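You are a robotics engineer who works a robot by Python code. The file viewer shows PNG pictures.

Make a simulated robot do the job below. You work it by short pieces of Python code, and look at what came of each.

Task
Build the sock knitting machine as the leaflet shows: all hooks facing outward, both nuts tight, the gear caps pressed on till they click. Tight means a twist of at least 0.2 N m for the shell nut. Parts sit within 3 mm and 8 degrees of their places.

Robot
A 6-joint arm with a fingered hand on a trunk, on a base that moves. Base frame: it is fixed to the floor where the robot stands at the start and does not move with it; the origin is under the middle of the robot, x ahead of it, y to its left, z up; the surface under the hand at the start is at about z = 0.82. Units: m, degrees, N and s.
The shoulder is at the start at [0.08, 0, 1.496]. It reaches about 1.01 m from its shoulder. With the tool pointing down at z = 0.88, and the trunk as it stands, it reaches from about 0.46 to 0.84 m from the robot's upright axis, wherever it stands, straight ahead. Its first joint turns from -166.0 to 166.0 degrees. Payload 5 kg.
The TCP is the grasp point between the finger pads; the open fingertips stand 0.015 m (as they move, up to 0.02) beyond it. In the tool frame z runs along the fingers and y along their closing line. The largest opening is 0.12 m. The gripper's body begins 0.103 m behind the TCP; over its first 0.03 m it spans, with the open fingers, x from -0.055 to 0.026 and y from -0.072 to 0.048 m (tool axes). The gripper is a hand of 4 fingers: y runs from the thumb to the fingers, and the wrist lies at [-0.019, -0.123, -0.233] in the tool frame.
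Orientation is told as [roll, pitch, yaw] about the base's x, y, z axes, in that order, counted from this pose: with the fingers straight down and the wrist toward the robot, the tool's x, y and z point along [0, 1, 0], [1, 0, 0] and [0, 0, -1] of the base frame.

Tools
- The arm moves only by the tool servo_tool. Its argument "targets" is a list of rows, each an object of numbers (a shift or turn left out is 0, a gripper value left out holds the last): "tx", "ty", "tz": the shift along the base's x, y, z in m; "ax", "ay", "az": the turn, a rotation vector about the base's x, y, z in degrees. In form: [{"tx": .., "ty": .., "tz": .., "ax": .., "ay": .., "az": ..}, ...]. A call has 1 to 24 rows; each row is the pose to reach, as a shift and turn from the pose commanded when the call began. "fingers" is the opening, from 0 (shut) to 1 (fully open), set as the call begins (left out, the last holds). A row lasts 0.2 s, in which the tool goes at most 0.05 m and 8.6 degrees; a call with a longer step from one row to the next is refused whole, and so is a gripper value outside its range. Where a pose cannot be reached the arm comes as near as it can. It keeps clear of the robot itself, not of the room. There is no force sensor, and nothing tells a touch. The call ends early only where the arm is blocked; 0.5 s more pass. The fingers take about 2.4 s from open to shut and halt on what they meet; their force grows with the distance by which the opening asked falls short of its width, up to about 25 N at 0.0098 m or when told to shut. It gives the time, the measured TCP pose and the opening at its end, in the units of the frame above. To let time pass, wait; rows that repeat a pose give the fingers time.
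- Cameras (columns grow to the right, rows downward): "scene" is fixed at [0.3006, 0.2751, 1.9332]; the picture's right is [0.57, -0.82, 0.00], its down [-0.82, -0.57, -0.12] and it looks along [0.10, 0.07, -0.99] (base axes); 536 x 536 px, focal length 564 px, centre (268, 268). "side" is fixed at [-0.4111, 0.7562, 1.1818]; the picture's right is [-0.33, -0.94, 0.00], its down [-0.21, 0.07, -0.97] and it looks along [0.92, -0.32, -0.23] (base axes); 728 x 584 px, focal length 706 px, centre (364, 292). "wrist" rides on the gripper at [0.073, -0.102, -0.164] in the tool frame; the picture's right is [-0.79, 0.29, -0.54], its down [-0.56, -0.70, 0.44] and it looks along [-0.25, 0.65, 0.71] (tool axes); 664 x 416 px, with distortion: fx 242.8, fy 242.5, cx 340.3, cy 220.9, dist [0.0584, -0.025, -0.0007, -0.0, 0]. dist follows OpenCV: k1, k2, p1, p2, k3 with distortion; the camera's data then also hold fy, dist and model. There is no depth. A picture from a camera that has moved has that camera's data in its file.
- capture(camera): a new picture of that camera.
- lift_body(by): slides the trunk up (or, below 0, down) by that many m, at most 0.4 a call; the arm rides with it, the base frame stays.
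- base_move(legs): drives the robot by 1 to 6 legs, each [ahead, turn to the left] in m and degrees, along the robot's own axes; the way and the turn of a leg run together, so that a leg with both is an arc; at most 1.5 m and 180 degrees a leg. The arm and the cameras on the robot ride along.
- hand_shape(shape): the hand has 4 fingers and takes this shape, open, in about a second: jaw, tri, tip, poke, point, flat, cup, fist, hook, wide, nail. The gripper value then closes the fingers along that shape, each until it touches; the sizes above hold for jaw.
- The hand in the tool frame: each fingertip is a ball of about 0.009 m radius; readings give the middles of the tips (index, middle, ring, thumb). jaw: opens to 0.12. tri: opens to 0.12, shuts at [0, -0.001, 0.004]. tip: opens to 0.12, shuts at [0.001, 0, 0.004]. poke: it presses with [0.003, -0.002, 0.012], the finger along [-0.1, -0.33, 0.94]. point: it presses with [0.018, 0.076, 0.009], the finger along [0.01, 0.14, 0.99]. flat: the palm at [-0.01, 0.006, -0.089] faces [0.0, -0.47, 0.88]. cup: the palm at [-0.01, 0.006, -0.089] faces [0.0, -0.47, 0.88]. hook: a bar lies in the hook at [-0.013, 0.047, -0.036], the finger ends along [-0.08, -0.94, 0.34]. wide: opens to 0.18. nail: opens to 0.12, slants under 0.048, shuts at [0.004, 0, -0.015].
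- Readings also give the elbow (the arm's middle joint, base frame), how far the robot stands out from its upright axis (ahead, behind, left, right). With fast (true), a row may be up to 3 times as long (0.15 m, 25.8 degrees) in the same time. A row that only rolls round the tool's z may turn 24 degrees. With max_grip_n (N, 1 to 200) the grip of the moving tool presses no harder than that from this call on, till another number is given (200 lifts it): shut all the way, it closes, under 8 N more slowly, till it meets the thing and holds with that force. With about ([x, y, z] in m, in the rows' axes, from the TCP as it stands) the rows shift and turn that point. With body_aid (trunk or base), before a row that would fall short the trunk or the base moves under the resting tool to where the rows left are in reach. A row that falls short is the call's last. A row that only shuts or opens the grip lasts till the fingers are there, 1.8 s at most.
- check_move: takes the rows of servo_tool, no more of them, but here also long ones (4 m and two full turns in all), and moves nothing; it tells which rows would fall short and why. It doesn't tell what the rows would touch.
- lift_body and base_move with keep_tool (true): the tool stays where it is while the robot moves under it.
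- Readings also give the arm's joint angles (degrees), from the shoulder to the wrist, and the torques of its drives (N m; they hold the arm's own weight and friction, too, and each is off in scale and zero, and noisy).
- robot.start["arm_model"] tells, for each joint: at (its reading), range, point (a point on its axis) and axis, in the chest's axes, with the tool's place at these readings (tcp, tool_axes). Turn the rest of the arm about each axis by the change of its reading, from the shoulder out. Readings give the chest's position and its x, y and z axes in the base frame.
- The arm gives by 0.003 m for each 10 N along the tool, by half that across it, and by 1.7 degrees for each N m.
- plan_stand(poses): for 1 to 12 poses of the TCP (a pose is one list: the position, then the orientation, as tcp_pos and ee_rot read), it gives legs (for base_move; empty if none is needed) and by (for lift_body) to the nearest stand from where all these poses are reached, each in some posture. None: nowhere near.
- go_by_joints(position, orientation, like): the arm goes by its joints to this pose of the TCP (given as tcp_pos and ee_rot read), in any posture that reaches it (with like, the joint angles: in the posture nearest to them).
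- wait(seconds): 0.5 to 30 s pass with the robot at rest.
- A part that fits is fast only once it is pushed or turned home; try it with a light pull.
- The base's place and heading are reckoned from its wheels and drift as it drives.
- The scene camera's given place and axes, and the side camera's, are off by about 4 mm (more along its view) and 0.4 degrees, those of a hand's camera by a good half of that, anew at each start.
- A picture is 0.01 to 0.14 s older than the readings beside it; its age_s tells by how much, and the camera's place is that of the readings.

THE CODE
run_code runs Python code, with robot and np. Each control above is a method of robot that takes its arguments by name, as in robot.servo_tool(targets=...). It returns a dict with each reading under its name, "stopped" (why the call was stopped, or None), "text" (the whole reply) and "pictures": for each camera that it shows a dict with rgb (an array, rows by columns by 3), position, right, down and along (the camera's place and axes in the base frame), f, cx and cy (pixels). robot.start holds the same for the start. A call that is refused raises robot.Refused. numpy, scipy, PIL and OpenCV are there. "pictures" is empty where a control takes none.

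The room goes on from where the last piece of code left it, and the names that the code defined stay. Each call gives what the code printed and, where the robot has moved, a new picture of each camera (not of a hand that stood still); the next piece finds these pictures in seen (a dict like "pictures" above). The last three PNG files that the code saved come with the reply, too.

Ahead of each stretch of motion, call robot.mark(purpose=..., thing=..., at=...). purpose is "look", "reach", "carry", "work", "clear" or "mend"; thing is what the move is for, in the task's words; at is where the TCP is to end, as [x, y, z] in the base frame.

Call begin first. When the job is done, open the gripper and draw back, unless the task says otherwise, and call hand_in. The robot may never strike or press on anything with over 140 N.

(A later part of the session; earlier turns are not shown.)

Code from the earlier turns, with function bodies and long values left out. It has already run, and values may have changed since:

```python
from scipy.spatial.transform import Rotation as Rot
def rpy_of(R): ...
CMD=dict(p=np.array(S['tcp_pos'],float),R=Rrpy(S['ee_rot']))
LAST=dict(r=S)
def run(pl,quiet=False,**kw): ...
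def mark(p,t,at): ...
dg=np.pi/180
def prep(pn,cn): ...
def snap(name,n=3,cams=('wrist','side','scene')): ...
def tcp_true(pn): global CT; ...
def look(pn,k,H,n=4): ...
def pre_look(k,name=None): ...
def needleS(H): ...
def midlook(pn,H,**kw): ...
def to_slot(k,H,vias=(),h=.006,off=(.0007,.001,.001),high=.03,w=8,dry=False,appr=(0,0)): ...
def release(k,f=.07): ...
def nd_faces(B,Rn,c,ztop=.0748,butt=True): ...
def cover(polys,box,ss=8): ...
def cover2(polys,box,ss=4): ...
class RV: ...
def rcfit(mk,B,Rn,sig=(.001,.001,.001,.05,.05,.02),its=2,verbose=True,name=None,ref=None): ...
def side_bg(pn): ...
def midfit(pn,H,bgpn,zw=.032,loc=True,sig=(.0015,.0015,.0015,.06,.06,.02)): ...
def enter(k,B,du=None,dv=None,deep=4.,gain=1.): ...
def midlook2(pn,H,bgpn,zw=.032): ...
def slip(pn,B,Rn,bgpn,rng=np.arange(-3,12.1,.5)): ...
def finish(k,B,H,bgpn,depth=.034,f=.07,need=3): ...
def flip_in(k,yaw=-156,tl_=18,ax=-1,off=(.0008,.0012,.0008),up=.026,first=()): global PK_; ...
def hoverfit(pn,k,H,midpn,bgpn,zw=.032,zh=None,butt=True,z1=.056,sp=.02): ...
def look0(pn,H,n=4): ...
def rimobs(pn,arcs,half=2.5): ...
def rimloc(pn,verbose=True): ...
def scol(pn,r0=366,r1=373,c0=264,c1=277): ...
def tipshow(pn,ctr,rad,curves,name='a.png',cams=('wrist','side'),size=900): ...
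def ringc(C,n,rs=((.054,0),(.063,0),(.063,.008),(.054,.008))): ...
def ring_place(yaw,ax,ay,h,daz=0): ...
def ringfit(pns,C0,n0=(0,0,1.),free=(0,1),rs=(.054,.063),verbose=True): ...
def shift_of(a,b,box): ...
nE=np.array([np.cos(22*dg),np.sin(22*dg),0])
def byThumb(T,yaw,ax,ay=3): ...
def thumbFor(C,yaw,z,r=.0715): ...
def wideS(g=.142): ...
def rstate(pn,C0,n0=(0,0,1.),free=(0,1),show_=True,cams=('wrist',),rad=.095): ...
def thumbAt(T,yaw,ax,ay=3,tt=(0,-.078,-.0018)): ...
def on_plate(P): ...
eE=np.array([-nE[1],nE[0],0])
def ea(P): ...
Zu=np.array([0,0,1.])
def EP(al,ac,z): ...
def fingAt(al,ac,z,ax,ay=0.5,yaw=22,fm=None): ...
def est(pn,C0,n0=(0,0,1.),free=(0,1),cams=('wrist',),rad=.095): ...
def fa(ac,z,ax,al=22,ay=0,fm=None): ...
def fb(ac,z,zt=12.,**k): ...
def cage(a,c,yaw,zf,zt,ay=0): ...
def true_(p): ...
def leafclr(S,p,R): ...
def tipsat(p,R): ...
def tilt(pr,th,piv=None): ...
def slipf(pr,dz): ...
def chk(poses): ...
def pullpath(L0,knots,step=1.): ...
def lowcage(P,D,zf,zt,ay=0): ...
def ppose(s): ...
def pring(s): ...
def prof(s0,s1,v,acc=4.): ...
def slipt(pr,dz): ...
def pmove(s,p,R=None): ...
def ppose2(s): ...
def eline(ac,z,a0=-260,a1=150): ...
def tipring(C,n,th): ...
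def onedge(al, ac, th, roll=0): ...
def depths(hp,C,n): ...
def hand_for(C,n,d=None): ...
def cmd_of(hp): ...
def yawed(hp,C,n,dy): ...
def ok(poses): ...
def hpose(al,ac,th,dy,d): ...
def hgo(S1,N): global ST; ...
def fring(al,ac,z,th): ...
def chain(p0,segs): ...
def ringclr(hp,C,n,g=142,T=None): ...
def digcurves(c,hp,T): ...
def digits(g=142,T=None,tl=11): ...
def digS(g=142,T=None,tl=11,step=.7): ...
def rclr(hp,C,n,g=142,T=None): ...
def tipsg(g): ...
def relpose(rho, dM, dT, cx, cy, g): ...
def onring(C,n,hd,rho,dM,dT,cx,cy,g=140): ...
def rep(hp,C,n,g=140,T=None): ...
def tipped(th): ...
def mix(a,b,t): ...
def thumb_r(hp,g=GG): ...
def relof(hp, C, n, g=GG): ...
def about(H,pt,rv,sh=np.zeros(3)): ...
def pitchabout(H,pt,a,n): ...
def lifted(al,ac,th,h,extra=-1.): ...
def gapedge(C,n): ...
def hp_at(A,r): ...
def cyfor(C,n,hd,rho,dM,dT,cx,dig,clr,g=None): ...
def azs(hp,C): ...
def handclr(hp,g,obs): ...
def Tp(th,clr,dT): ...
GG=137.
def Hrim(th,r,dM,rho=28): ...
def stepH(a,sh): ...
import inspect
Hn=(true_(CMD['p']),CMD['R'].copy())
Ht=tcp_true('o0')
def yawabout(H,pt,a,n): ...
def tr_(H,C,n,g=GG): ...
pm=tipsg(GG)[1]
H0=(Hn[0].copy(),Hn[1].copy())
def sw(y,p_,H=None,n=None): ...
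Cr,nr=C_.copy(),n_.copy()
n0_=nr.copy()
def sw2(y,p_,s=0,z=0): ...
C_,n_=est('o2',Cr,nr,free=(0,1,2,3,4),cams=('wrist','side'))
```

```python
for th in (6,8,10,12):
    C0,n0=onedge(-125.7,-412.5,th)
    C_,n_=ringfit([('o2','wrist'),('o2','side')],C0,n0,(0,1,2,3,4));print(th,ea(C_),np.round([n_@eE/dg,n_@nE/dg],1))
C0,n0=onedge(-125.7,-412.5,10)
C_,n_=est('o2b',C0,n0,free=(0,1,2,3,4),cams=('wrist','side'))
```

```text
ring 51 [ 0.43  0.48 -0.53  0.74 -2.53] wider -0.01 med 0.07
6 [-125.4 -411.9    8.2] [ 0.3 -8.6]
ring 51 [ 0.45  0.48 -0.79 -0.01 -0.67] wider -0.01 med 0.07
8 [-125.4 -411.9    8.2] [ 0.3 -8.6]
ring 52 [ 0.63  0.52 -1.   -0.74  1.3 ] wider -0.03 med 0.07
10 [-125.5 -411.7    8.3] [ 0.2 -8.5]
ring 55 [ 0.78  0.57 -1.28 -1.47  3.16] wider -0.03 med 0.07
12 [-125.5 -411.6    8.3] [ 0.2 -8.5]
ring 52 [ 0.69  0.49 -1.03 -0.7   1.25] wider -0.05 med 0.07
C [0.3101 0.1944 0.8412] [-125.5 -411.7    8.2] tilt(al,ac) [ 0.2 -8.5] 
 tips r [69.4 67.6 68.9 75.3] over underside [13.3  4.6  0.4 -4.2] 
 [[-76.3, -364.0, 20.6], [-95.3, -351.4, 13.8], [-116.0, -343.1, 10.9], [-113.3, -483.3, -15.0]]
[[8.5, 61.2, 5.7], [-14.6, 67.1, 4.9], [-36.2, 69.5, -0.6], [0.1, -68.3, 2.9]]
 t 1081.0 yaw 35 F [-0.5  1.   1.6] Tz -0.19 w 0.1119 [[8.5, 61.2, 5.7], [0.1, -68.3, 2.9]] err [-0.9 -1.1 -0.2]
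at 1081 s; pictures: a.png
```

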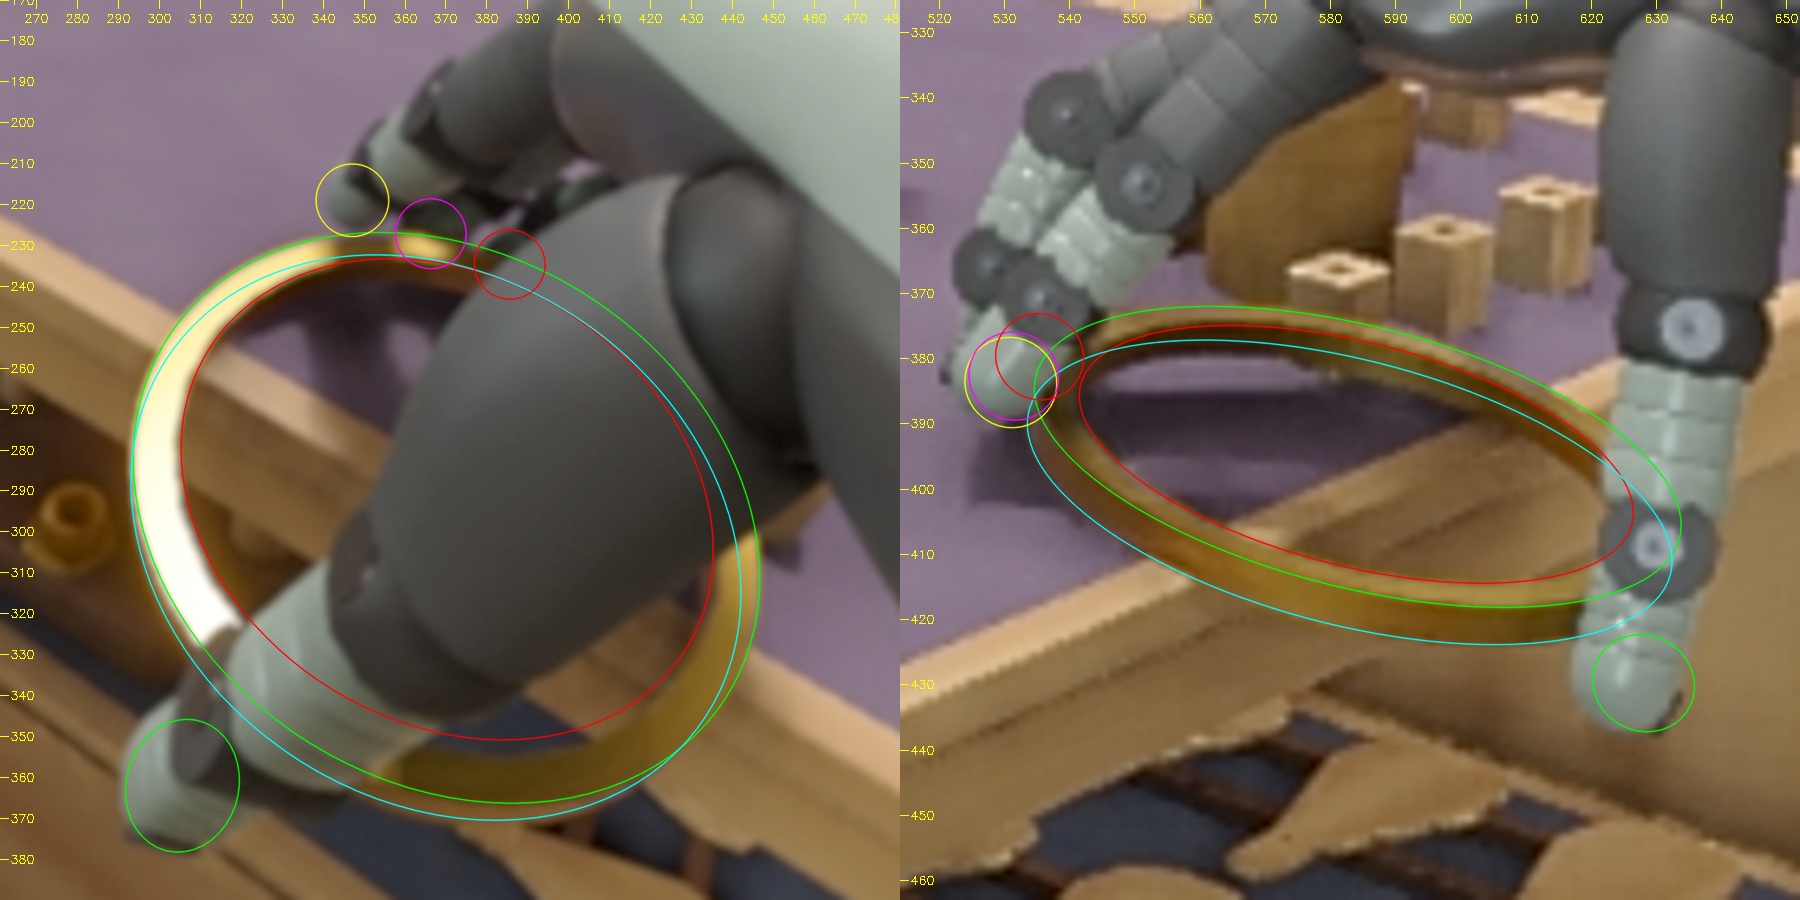

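```python
GG=148.;fG=lambda g:.672+(g-140)/171
run([(CMD['p']+Zu*.001,CMD['R'])]*2,quiet=True,fingers=fG(GG))
C0,n0=onedge(-125.5,-411.7,0)
C_,n_=est('p0',C0,n0,free=(0,1,2,3,4),cams=('wrist','side'))
```

```text
ring 65 [ 1.63  0.39 -0.92 -0.33  0.21] wider -0.24 med 0.09
C [0.3117 0.1948 0.8401] [-125.7 -410.     7.1] tilt(al,ac) [0.2 0.3] 
 tips r [71.  68.  70.2 77.7] over underside [ 23.   17.3  14.  -14.2] 
 [[-76.3, -358.9, 21.6], [-95.2, -349.2, 15.9], [-114.9, -340.7, 12.6], [-113.6, -486.9, -14.8]]
[[7.3, 66.1, 5.5], [-14.3, 69.5, 3.4], [-35.3, 72.3, -1.4], [1.0, -71.9, 2.0]]
 t 1081.9 yaw 35 F [0.3 1.  0.7] Tz -0.19 w 0.1184 [[7.3, 66.1, 5.5], [1.0, -71.9, 2.0]] err [-1.4 -1.3  0.6]
at 1082 s; pictures: scene, wrist, side, a.png
```

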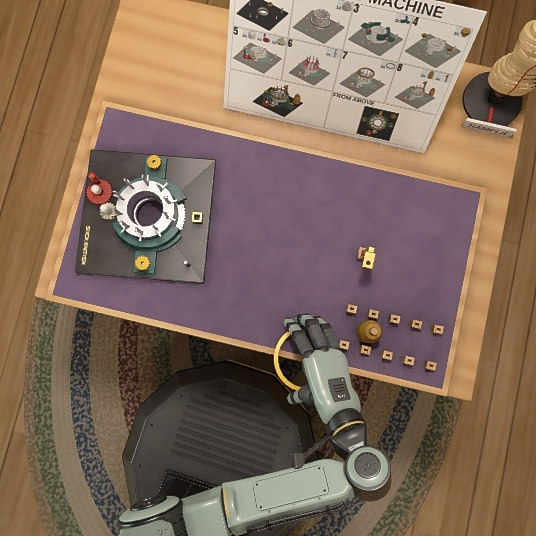

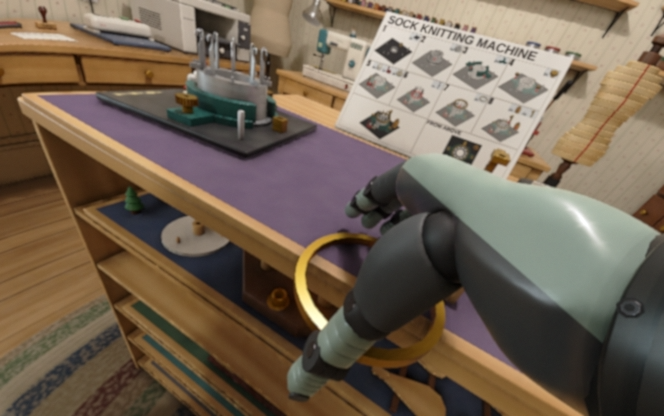

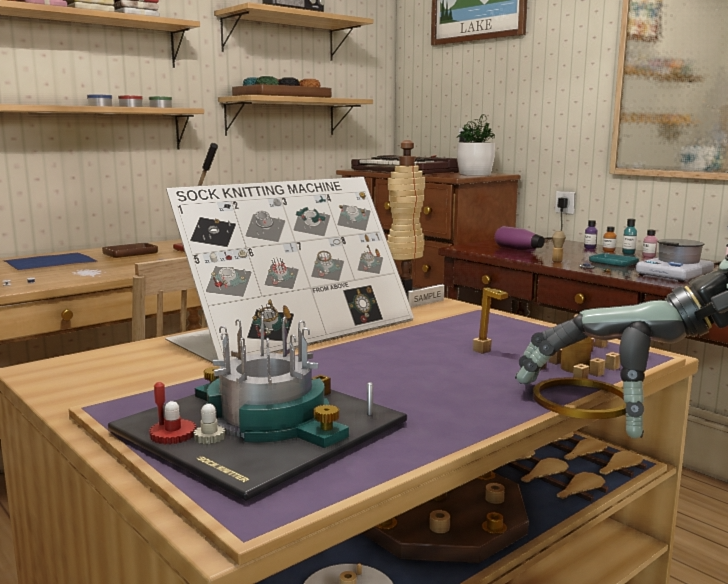

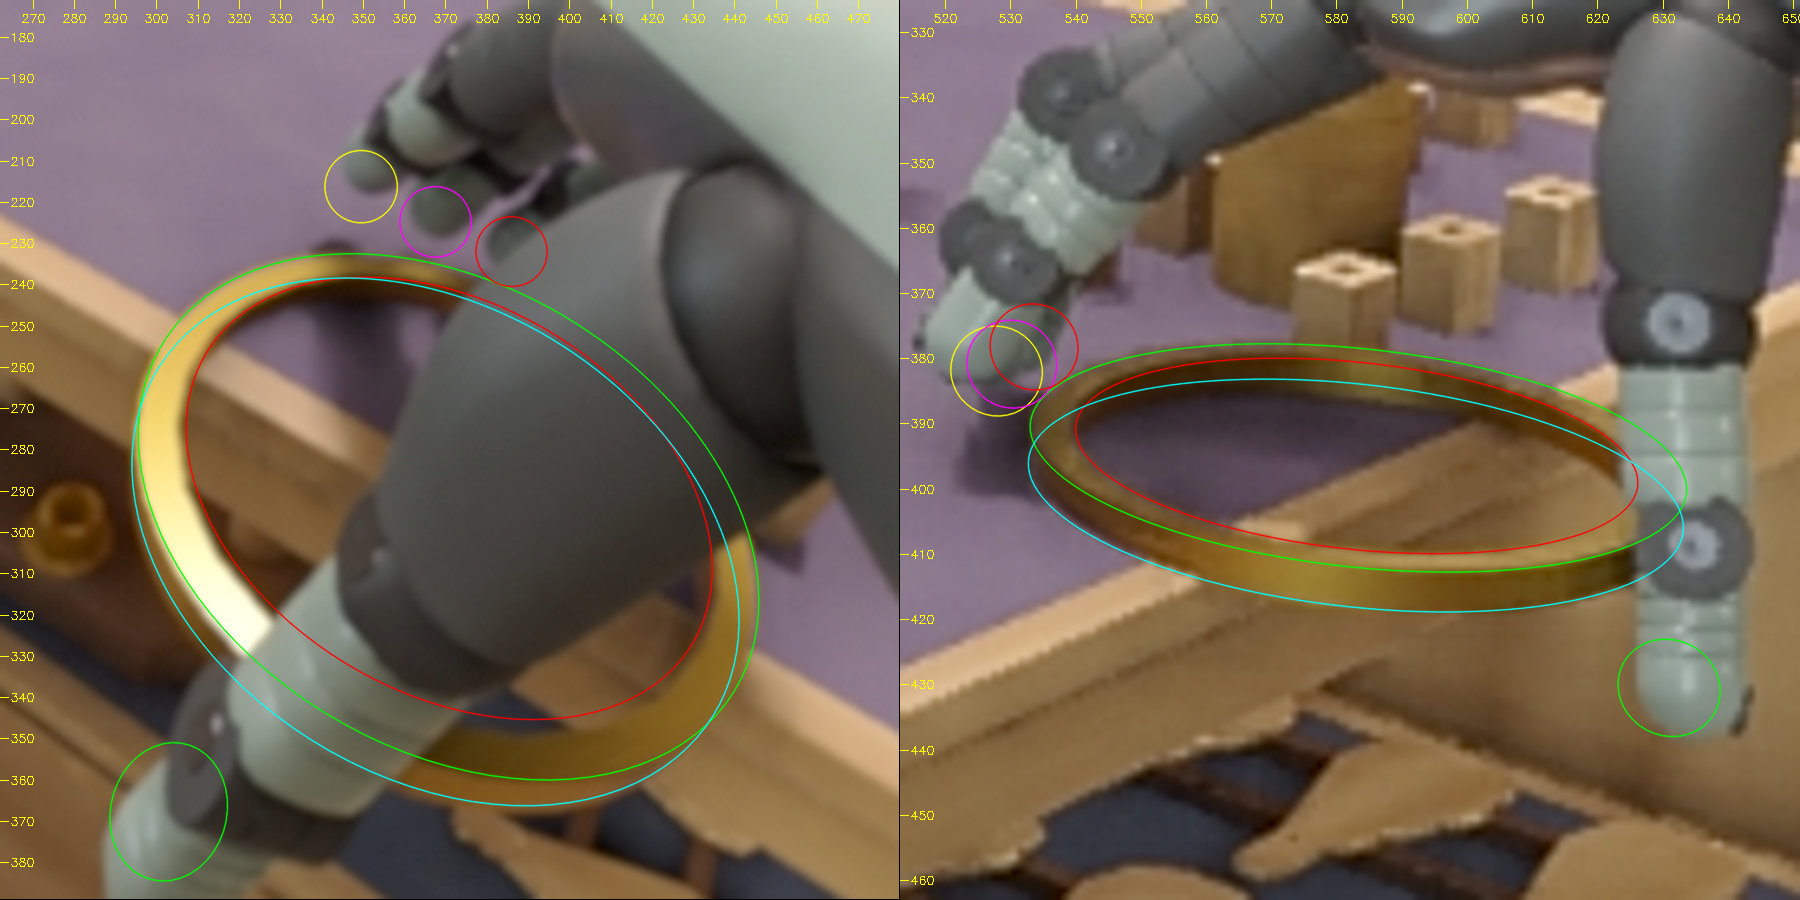

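```python
LAST['r']=robot.wait(seconds=.5);Tn=np.array(LAST['r']['fingertips']);print(np.round(Tn*1e3,1).tolist(),LAST['r']['grip_width'])
Cb=np.r_[C_[:2],.841];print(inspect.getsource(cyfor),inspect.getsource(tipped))
from scipy.optimize import brentq
def Hside(C,n,hd,rho,dM,dT,cx,tc,g):
    f=lambda cy:rclr(onring(C,n,hd,rho,dM,dT,cx,cy,g),C,n,g)[3,0]-tc
    cy=brentq(f,-6,14);return onring(C,n,hd,rho,dM,dT,cx,cy,g),cy
for g in (148,152):
  for th,dM,rho in ((0,12,6),(5,7,6),(10,2,6),(15,-3,6),(20,-6,6)):
    C,n=tipring(Cb,Zu,-th);H,cy=Hside(C,n,54,rho,dM,-10,-10,-2.2,g);print(g,th,round(cy,1),np.round(rpy_of(H[1]),1),end=' ');rep(H,C,n,g)
```

```text
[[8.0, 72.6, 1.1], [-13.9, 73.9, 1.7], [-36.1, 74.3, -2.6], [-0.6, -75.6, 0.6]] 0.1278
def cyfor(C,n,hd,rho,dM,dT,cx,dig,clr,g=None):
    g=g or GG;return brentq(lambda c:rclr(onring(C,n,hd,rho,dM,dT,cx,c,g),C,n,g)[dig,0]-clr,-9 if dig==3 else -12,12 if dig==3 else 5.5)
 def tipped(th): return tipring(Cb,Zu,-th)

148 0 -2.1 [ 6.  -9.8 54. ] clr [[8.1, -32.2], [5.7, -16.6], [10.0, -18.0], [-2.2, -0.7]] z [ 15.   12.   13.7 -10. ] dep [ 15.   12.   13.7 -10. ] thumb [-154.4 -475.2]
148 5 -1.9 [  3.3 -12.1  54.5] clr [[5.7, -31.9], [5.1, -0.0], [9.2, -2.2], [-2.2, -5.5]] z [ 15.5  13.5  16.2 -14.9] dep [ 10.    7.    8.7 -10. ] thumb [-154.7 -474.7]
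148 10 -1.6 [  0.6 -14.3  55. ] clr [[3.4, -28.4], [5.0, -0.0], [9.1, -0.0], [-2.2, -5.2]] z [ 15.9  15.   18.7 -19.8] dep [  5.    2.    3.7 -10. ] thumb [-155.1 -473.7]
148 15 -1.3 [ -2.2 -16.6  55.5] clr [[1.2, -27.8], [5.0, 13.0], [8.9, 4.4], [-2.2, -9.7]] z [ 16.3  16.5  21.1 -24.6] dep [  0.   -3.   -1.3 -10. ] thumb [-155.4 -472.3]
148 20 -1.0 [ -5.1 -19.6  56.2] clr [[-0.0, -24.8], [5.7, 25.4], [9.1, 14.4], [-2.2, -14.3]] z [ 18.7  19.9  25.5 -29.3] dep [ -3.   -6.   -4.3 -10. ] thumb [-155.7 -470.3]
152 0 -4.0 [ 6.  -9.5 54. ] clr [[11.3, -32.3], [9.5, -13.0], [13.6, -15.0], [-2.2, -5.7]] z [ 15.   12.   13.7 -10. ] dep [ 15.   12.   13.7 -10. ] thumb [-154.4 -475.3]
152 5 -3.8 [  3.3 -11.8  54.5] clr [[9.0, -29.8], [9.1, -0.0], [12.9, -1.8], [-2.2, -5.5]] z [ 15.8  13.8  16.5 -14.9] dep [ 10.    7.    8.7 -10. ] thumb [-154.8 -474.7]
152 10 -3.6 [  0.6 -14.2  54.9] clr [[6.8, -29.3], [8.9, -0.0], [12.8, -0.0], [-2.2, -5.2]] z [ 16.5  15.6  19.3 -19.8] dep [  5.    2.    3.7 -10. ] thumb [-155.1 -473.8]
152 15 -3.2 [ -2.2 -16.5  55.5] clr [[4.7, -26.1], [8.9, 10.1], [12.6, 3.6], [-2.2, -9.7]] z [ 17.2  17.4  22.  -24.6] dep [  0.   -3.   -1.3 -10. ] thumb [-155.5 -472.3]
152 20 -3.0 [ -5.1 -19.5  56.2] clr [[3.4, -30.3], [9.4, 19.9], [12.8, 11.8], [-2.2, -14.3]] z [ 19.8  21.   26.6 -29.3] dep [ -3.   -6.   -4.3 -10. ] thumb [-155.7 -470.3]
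at 1083 s; pictures: scene, wrist, side
```

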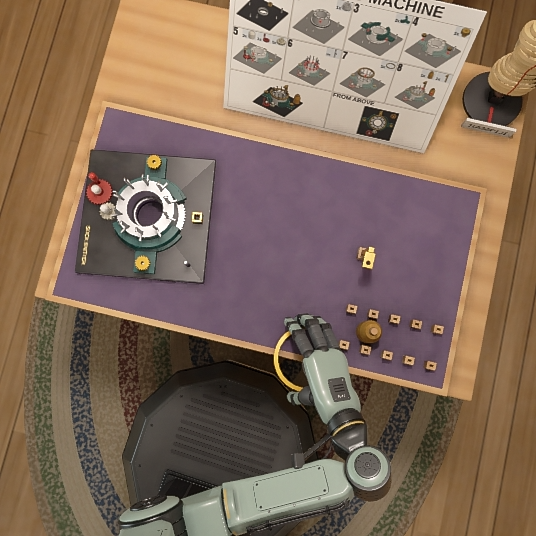

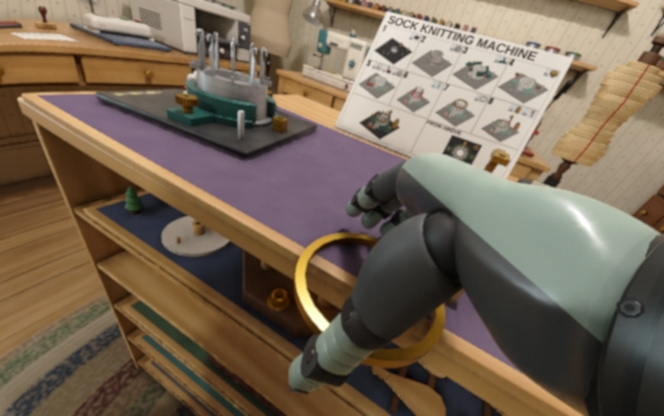

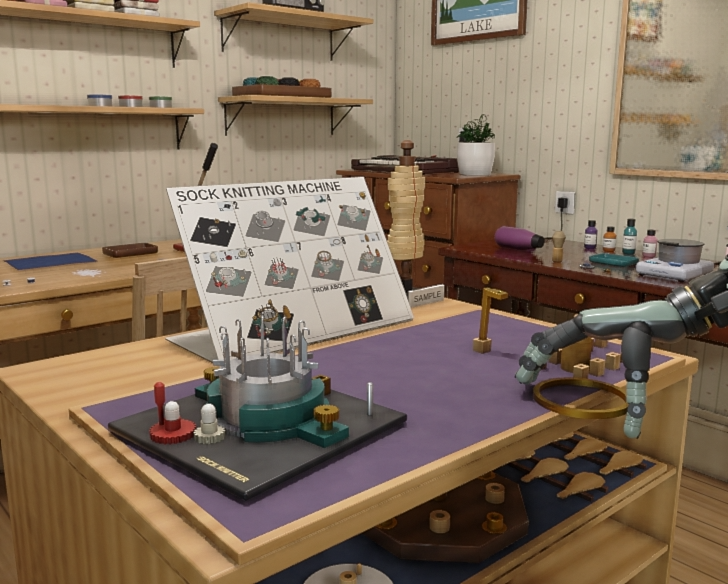

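```python
Hn=(true_(CMD['p']),CMD['R'].copy());x0=relof(Hn,Cb,Zu,GG);print(np.round(x0,1));rep(Hn,Cb,Zu,GG)
hd,CX=54,-11.
x1=np.array([hd,6,12.5,-6,CX]);tc0=rclr(Hn,Cb,Zu,GG)[3,0]
pl=[]
for t in (.06,.2,.38,.58,.77,.93,1):
    x=x0[:5]+(x1-x0[:5])*t;H,cy=Hside(Cb,Zu,*x,tc0+(1.-tc0)*min(1,t*3),GG);pl.append(cmd_of(H));print(round(cy,1),end=' ');rep(H,Cb,Zu,GG)
print(ok(pl))
C,n=tipring(Cb,Zu,-20);H,cy=Hside(C,n,hd,6,-6,-10,CX,-6,GG);print(ok([cmd_of(H)]))
```

```text
[ 35.5  23.9  18.5 -15.  -28.4   2.8]
clr [[16.6, -52.7], [6.5, -45.5], [3.0, -29.0], [3.8, -10.9]] z [ 27.8  18.5  13.5 -15. ] dep [ 27.8  18.5  13.5 -15. ] thumb [-114.3 -488.3]
2.3 clr [[16.1, -51.4], [6.4, -43.8], [3.5, -27.9], [3.3, -9.0]] z [ 27.1  18.2  13.5 -14.4] dep [ 27.1  18.2  13.5 -14.4] thumb [-116.8 -487.9]
1.1 clr [[15.1, -48.1], [6.4, -39.6], [4.6, -25.6], [2.1, -8.5]] z [ 25.4  17.3  13.6 -13.2] dep [ 25.4  17.3  13.6 -13.2] thumb [-122.5 -486.6]
0.0 clr [[13.7, -44.0], [6.2, -34.8], [5.9, -23.6], [1.0, -9.6]] z [ 23.3  16.2  13.7 -11.5] dep [ 23.3  16.2  13.7 -11.5] thumb [-129.8 -485. ]
0.2 clr [[11.3, -40.8], [5.1, -31.8], [6.2, -23.6], [1.0, -3.3]] z [20.8 15.  13.8 -9.8] dep [20.8 15.  13.8 -9.8] thumb [-138.2 -483.7]
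0.5 clr [[8.9, -37.1], [4.1, -28.4], [6.6, -23.5], [1.0, -2.5]] z [18.4 13.9 14.  -8.1] dep [18.4 13.9 14.  -8.1] thumb [-146.1 -481.8]
0.7 clr [[7.1, -32.9], [3.4, -24.8], [7.2, -23.2], [1.0, -3.3]] z [16.4 12.9 14.1 -6.6] dep [16.4 12.9 14.1 -6.6] thumb [-152.5 -479.6]
0.8 clr [[6.4, -30.6], [3.2, -23.0], [7.4, -23.0], [1.0, -3.1]] z [15.5 12.5 14.2 -6. ] dep [15.5 12.5 14.2 -6. ] thumb [-155.3 -478.5]
every row is in reach
every row is in reach
at 1083 s; pictures: scene, wrist, side
```

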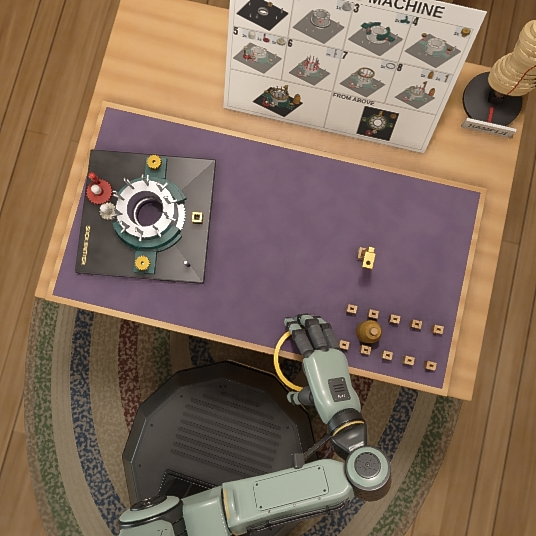

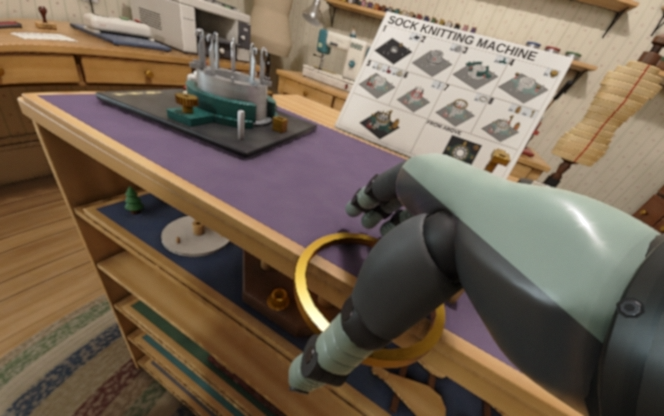

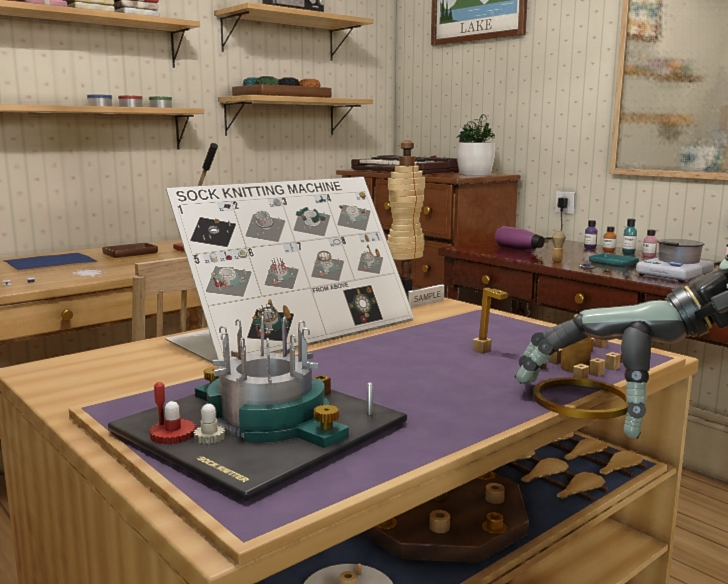

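```python
mark('mend','brass ring',pl[-1][0])
run(pl,quiet=True)
C_,n_=est('p1',Cb,Zu,free=(0,1,2,3,4),cams=('wrist','side'))
Ht=tcp_true('p1');rep(Ht,C_,n_,GG,LAST['r']['fingertips']);print(np.round((Ht[0]-true_(CMD['p']))@Ht[1]*1e3,1))
```

```text
ring 76 [-0.57  0.19 -0.46 -0.06 -0.15] wider -0.3 med 0.12
C [0.3111 0.195  0.8405] [-125.4 -410.5    7.5] tilt(al,ac) [ 0.1 -0.1] 
 tips r [73.8 73.5 78.2 75.6] over underside [16.4 13.6 15.5 -4.6] 
 [[-72.6, -358.9, 16.0], [-90.2, -346.0, 13.2], [-109.2, -334.0, 15.1], [-157.4, -478.9, -5.1]]
[[8.0, 72.6, 1.1], [-13.9, 73.9, 1.7], [-36.1, 74.3, -2.6], [-0.6, -75.6, 0.6]]
 t 1084.5 yaw 54 F [ 0.5 -0.4 -0.6] Tz -0.19 w 0.1278 [[8.0, 72.6, 1.1], [-0.6, -75.6, 0.6]] err [-0.6 -1.6  2.4]
clr [[5.7, -36.9], [4.0, -27.2], [9.0, -25.5], [2.0, -6.1]] z [16.  13.2 15.1 -5.1] dep [16.4 13.6 15.5 -4.6] thumb [-157.4 -478.9]
[-1.1  0.3  1. ]
at 1085 s; pictures: scene, wrist, side, a.png
```

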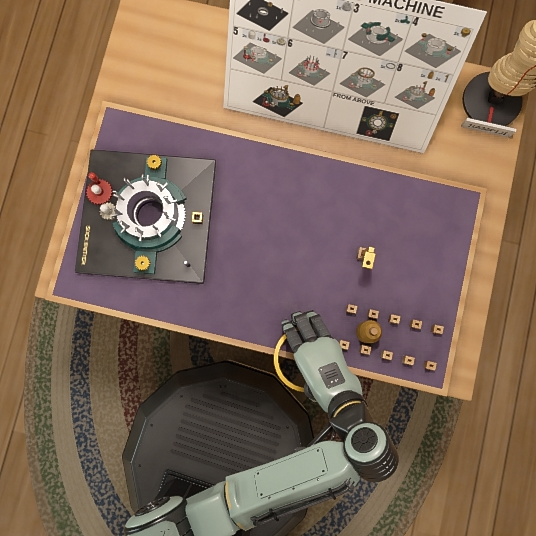

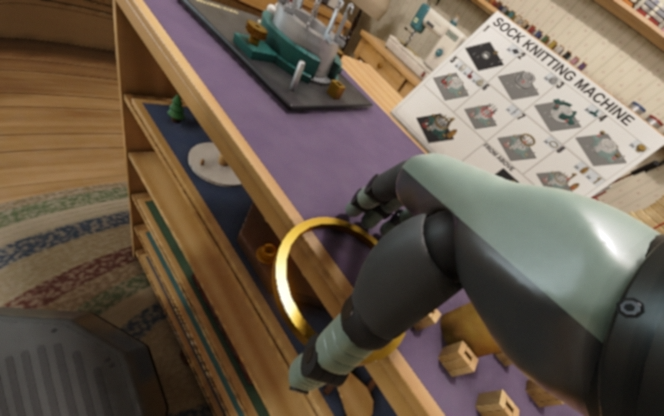

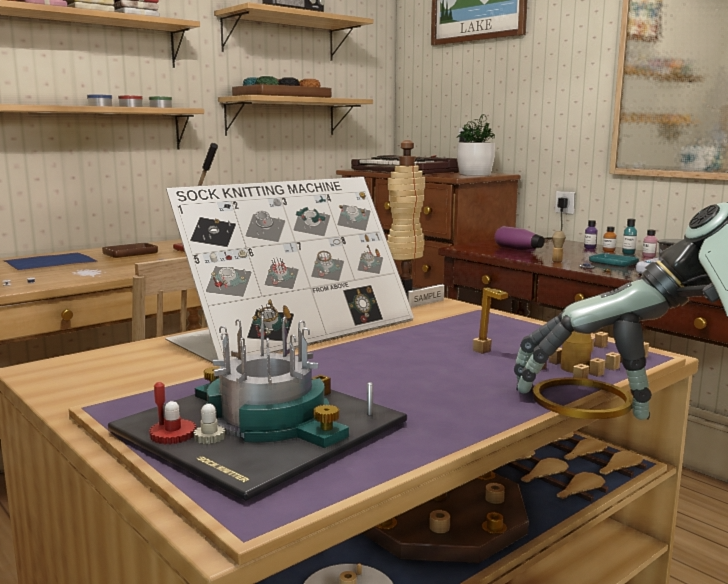

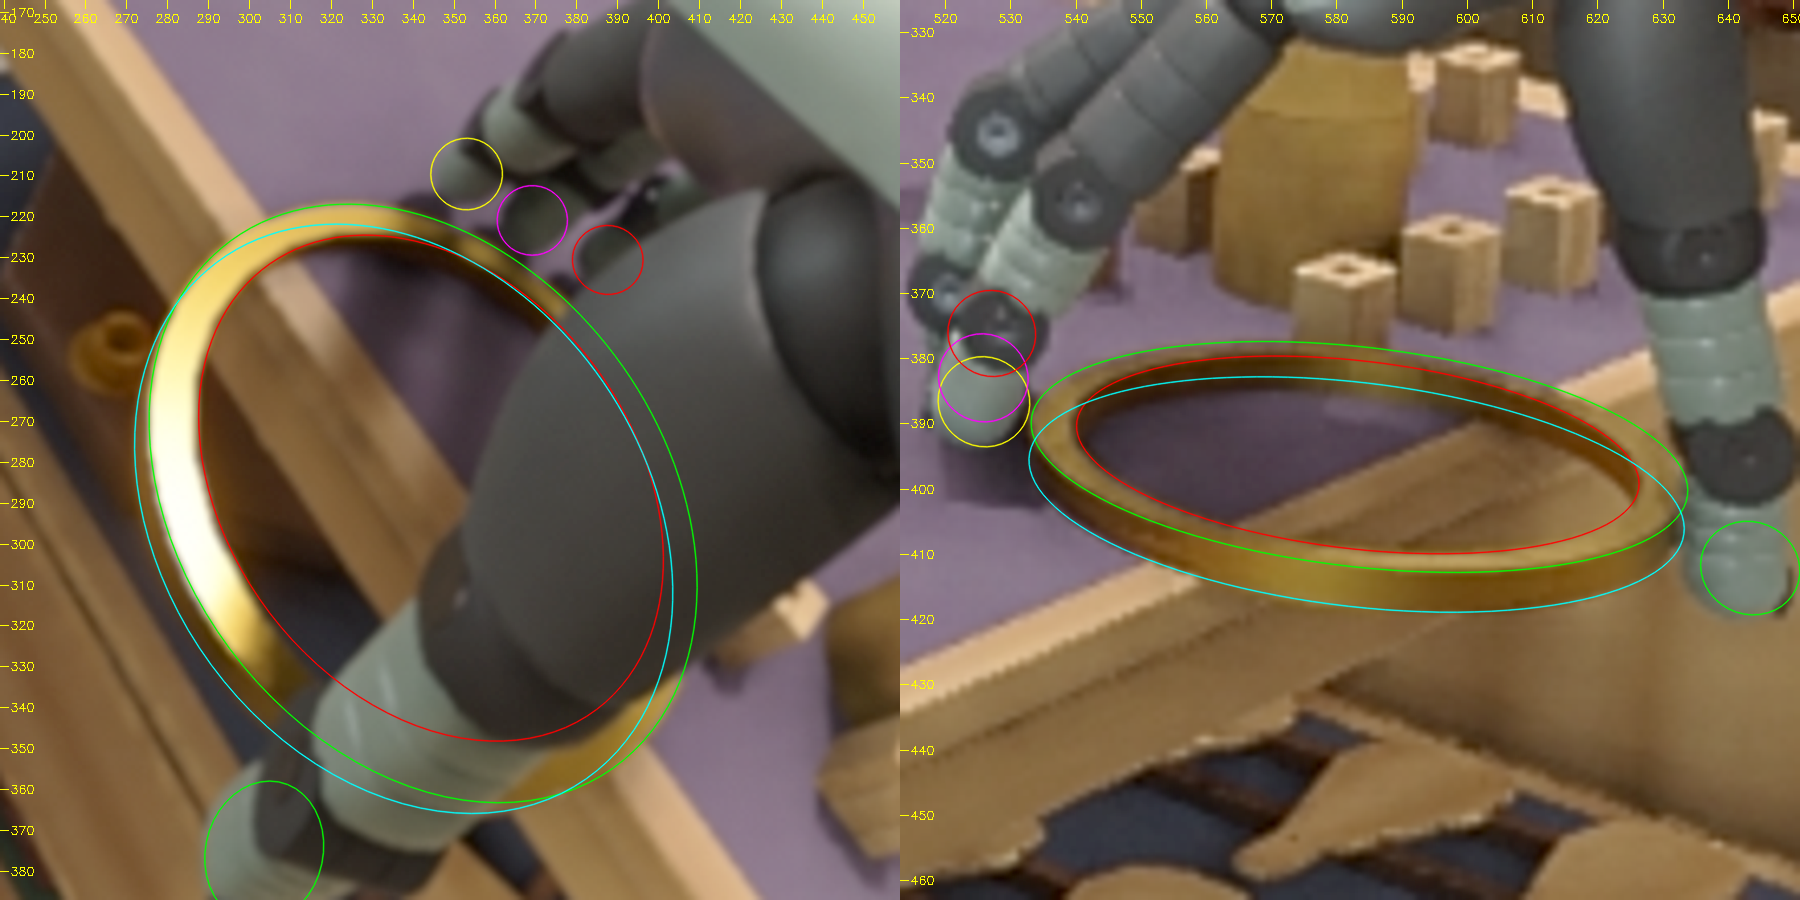

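```python
def Hth(th,tc,dT=-8,dM=None):
    C,n=tipring(Cb,Zu,-th);dM=np.interp(th,[0,5,10,15,20],[12.5,6.5,1,-3.5,-6]) if dM is None else dM
    f=lambda cy:rclr(onring(C,n,hd,6,dM,dT,CX,cy,GG),C,n,GG)[3,0]+2.2
    cy=brentq(f,-6,14);return onring(C,n,hd,6,dM,dT,CX,cy+(tc+2.2),GG)
pl=[cmd_of(Hth(0,-.8,-6.5)),cmd_of(Hth(0,-2.8,-8))]+[cmd_of(Hth(th,tc)) for th,tc in ((1.5,-3.8),(4,-4.6),(6.5,-5.2),(9,-5.7),(10,-5.9))]
for H in pl: print(ea(true_(H[0])+H[1]@tipsg(GG)[3]),ea(true_(H[0])+H[1]@tipsg(GG)[1]))
run(pl,quiet=True)
def estm(pn,C0,ths,cams=('wrist','side')):
    snap(pn,3);prep(pn,'wrist');best=None
    for th in ths:
        e=ea(C0);c0,n0=onedge(e[0],e[1],th)
        import io,contextlib
        b=io.StringIO()
        with contextlib.redirect_stdout(b): C,n=ringfit([(pn,cn) for cn in cams],c0,n0,(0,1,2,3,4))
        s=b.getvalue();med=float(s.split('med')[1]);N=int(s.split()[1]);sc=med+(8/N)
        if best is None or sc<best[0]: best=(sc,C,n)
    C,n=est(pn,best[1],best[2],free=(0,1,2,3,4),cams=cams)
    Ht=tcp_true(pn);rep(Ht,C,n,GG,LAST['r']['fingertips']);print('rel',np.round(relof(Ht,C,n,GG),1),'trk',np.round((Ht[0]-true_(CMD['p']))@Ht[1]*1e3,1));return C,n
C_,n_=estm('p2',Cb+nE*.002,(0,4,8,12))
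```

```text
[-154.3 -476.9   -6.5] [ -88.3 -345.    12.5]
[-153.2 -475.2   -8. ] [ -87.3 -343.5   12.5]
[-152.8 -474.3   -9.5] [ -86.8 -342.9   12.7]
[-152.5 -473.4  -11.8] [ -86.4 -342.6   13.1]
[-152.4 -472.6  -14.2] [ -86.1 -342.5   13.6]
[-152.3 -471.8  -16.5] [ -85.9 -342.4   14.3]
[-152.3 -471.5  -17.4] [ -85.8 -342.4   14.5]
ring 85 [-0.13 -0.   -0.03  0.06 -0.11] wider -0.45 med 0.09
C [0.3119 0.1968 0.8409] [-123.9 -409.     7.9] tilt(al,ac) [-0.1 -0.2] 
 tips r [77.  76.2 79.8 68.8] over underside [ 16.1  15.5  19.5 -13.4] 
 [[-68.2, -355.9, 16.3], [-85.9, -343.0, 15.7], [-105.0, -331.5, 19.7], [-150.6, -472.4, -13.7]]
[[8.0, 72.6, 1.1], [-13.9, 73.9, 1.7], [-36.1, 74.3, -2.6], [0.6, -73.0, -1.5]]
 t 1086.2 yaw 54 F [0.2 1.9 0.6] Tz -0.22 w 0.1323 [[8.0, 72.6, 1.1], [0.6, -73.0, -1.5]] err [-1.3 -1.   0.6]
clr [[8.2, -34.2], [7.2, -28.9], [12.4, -33.7], [-3.6, -8.1]] z [ 16.3  15.7  19.7 -13.7] dep [ 16.1  15.5  19.5 -13.4] thumb [-150.6 -472.4]
rel [ 54.3   0.8  13.3 -17.4 -10.7  -3.6] trk [ 0.6 -0.1  0.6]
at 1086 s; pictures: scene, wrist, side, a.png
```

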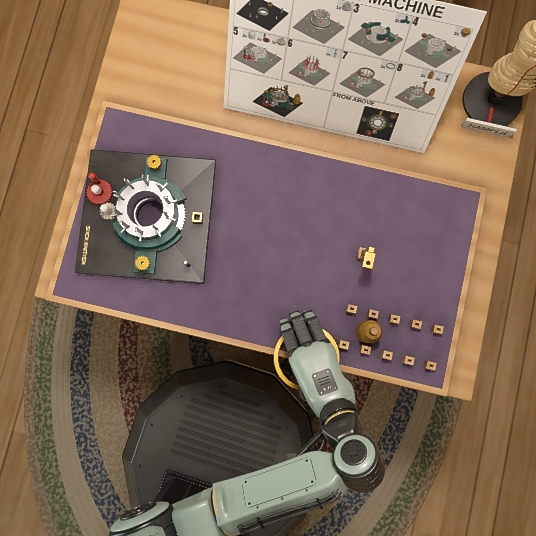

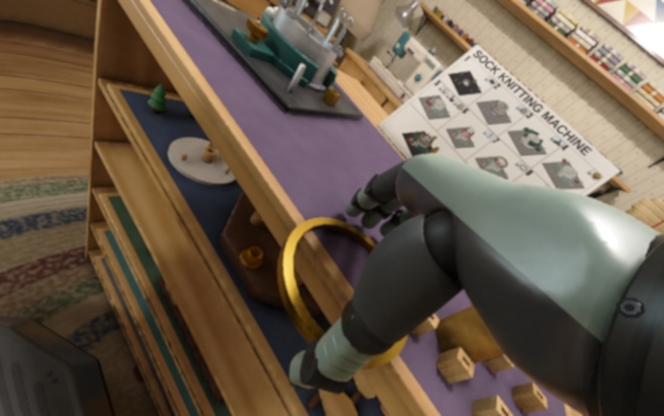

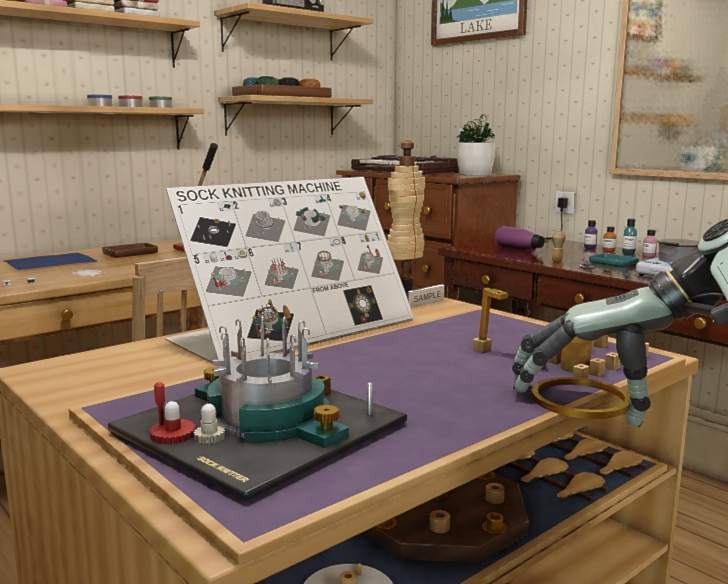

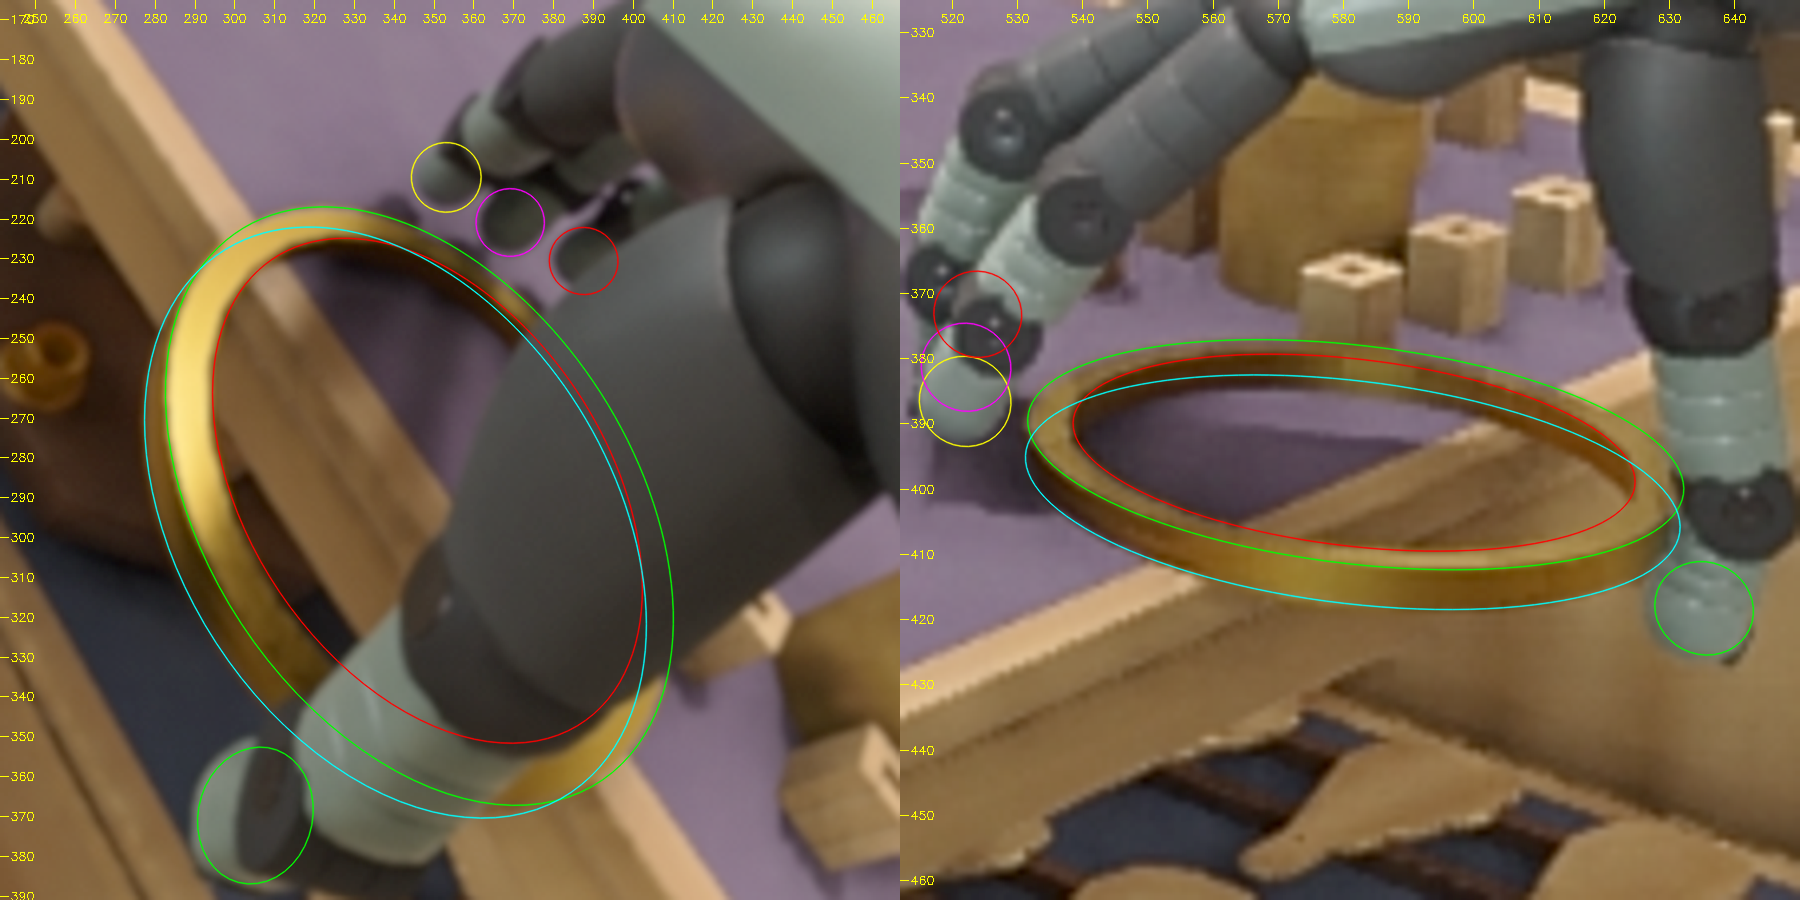

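```python
Cb=np.r_[C_[:2],.841]
Hn=(true_(CMD['p']),CMD['R'].copy());x0=relof(Hn,Cb,Zu,GG);print(np.round(x0,1))
G2=142.
def Hth(th,bias,dT=10.,dM=None,rho=8,g=None):
    g=g or G2;C,n=tipring(Cb,Zu,-th);dM=np.interp(th,[0,5,10,15,20],[12.5,5.5,-1,-7,-12]) if dM is None else dM
    f=lambda cy:rclr(onring(C,n,hd,rho,dM,dT,CX,cy,g),C,n,g)[3,0]+2.2
    cy=brentq(f,-7,14);return onring(C,n,hd,rho,dM,dT,CX,cy+bias*SG,g)
SG=-1
for th,b in ((0,-3),(0,0),(5,0),(10,0),(15,0),(20,0)):
    C,n=tipring(Cb,Zu,-th);H=Hth(th,b);print(th,np.round(rpy_of(H[1]),1),end=' ');rep(H,C,n,G2)
Ha=Hth(0,-3);xa=relof(Ha,Cb,Zu,GG);print(np.round(xa,1))
pl=[]
for t,tc in ((.04,-2),(.15,1),(.4,2),(.7,2.5),(.92,3)):
    x=x0[:5]+(xa[:5]-x0[:5])*t;H,cy=Hside(Cb,Zu,*x,tc,GG);pl.append(cmd_of(H));print(round(cy,1),end=' ');rep(H,Cb,Zu,GG)
rep(Ha,Cb,Zu,GG);pl.append(cmd_of(Ha))
```

```text
[ 54.8   0.6  14.5 -17.4 -10.1  -3.7]
0 [ 8.  -2.5 54. ] clr [[4.6, -39.9], [0.4, -31.1], [4.5, -24.8], [0.7, -11.0]] z [16.3 12.5 13.4 10. ] dep [16.3 12.5 13.4 10. ] thumb [-152.5 -476.1]
0 [ 8.  -2.5 54. ] clr [[6.9, -32.9], [3.1, -23.3], [7.2, -20.4], [-2.2, -15.3]] z [16.3 12.5 13.4 10. ] dep [16.3 12.5 13.4 10. ] thumb [-150.9 -473.6]
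5 [ 5.3 -3.9 54.1] clr [[4.0, -24.5], [2.1, -0.0], [6.2, -0.0], [-2.2, -15.3]] z [14.6 11.9 13.8  5.2] dep [ 9.3  5.5  6.4 10. ] thumb [-150.9 -474.2]
10 [ 2.7 -5.5 54.1] clr [[1.7, -22.9], [1.8, 5.7], [5.9, 0.4], [-2.2, -15.3]] z [13.4 11.7 14.6  0.4] dep [ 2.8 -1.  -0.1 10. ] thumb [-150.9 -474.5]
15 [ 0.1 -7.3 54.1] clr [[-0.3, -19.3], [3.5, 36.5], [6.7, 24.1], [-2.2, -20.5]] z [12.7 12.  15.9 -4.5] dep [-3.2 -7.  -6.1 10. ] thumb [-150.9 -474.3]
20 [-2.6 -9.6 54.2] clr [[-1.9, -21.7], [6.1, 40.4], [8.8, 38.2], [-2.2, -20.4]] z [13.  13.3 18.2 -9.3] dep [ -8.2 -12.  -11.1  10. ] thumb [-150.9 -473.7]
[ 54.    8.   12.6   9.9 -11.    1.2]
-1.7 clr [[7.6, -35.3], [5.6, -27.7], [10.5, -32.3], [-2.0, -6.1]] z [ 15.5  14.5  18.  -16.3] dep [ 15.5  14.5  18.  -16.3] thumb [-153.4 -473.4]
1.2 clr [[5.6, -33.1], [3.2, -32.7], [8.2, -35.2], [1.0, -5.5]] z [ 15.6  14.2  17.5 -13.3] dep [ 15.6  14.2  17.5 -13.3] thumb [-154.9 -476.2]
1.9 clr [[5.6, -34.3], [2.8, -31.3], [7.6, -31.9], [2.0, -4.2]] z [15.8 13.8 16.4 -6.5] dep [15.8 13.8 16.4 -6.5] thumb [-155.1 -477.7]
1.6 clr [[6.3, -33.8], [3.0, -27.4], [7.4, -26.3], [2.5, -6.1]] z [16.1 13.2 15.   1.7] dep [16.1 13.2 15.   1.7] thumb [-154.7 -478.3]
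1.1 clr [[7.0, -33.0], [3.3, -24.3], [7.5, -22.0], [3.0, -11.0]] z [16.3 12.8 13.9  7.7] dep [16.3 12.8 13.9  7.7] thumb [-154.2 -478.4]
clr [[7.0, -33.3], [3.1, -23.9], [7.2, -20.9], [3.6, -11.0]] z [16.4 12.6 13.5  9.9] dep [16.4 12.6 13.5  9.9] thumb [-154.1 -478.6]
at 1086 s; pictures: none, as the robot has not moved
```

```python
run(pl[:4],quiet=True);GG=G2
run(pl[4:]+[pl[-1]]*2,quiet=True,fingers=fG(GG))
C_,n_=estm('p3',Cb,(0,))
```

```text
ring 77 [ 0.03 -0.01 -0.01  0.02 -0.04] wider -0.38 med 0.14
C [0.3123 0.197  0.8405] [-123.9 -408.6    7.5] tilt(al,ac) [ 0.2 -0.4] 
 tips r [71.4 68.  70.8 75.6] over underside [15.6 11.5 12.3 10.8] 
 [[-70.3, -361.6, 15.3], [-88.7, -350.4, 11.3], [-108.4, -339.6, 12.3], [-152.5, -478.6, 9.9]]
[[8.3, 71.6, 3.2], [-13.6, 71.2, 4.2], [-35.7, 70.1, 0.1], [0.1, -71.3, 1.6]]
 t 1088.7 yaw 54 F [-0.4  0.6  0.2] Tz 0.06 w 0.1239 [[8.3, 71.6, 3.2], [0.1, -71.3, 1.6]] err [-0.4 -1.8  1.3]
clr [[3.4, -40.9], [-1.8, -32.5], [1.0, -27.8], [3.5, -12.4]] z [15.3 11.3 12.3  9.9] dep [15.6 11.5 12.3 10.8] thumb [-152.5 -478.6]
rel [ 53.7   8.3  11.6  10.1 -12.2   3.3] trk [ 0.9 -1.8  1. ]
at 1089 s; pictures: scene, wrist, side, a.png
```

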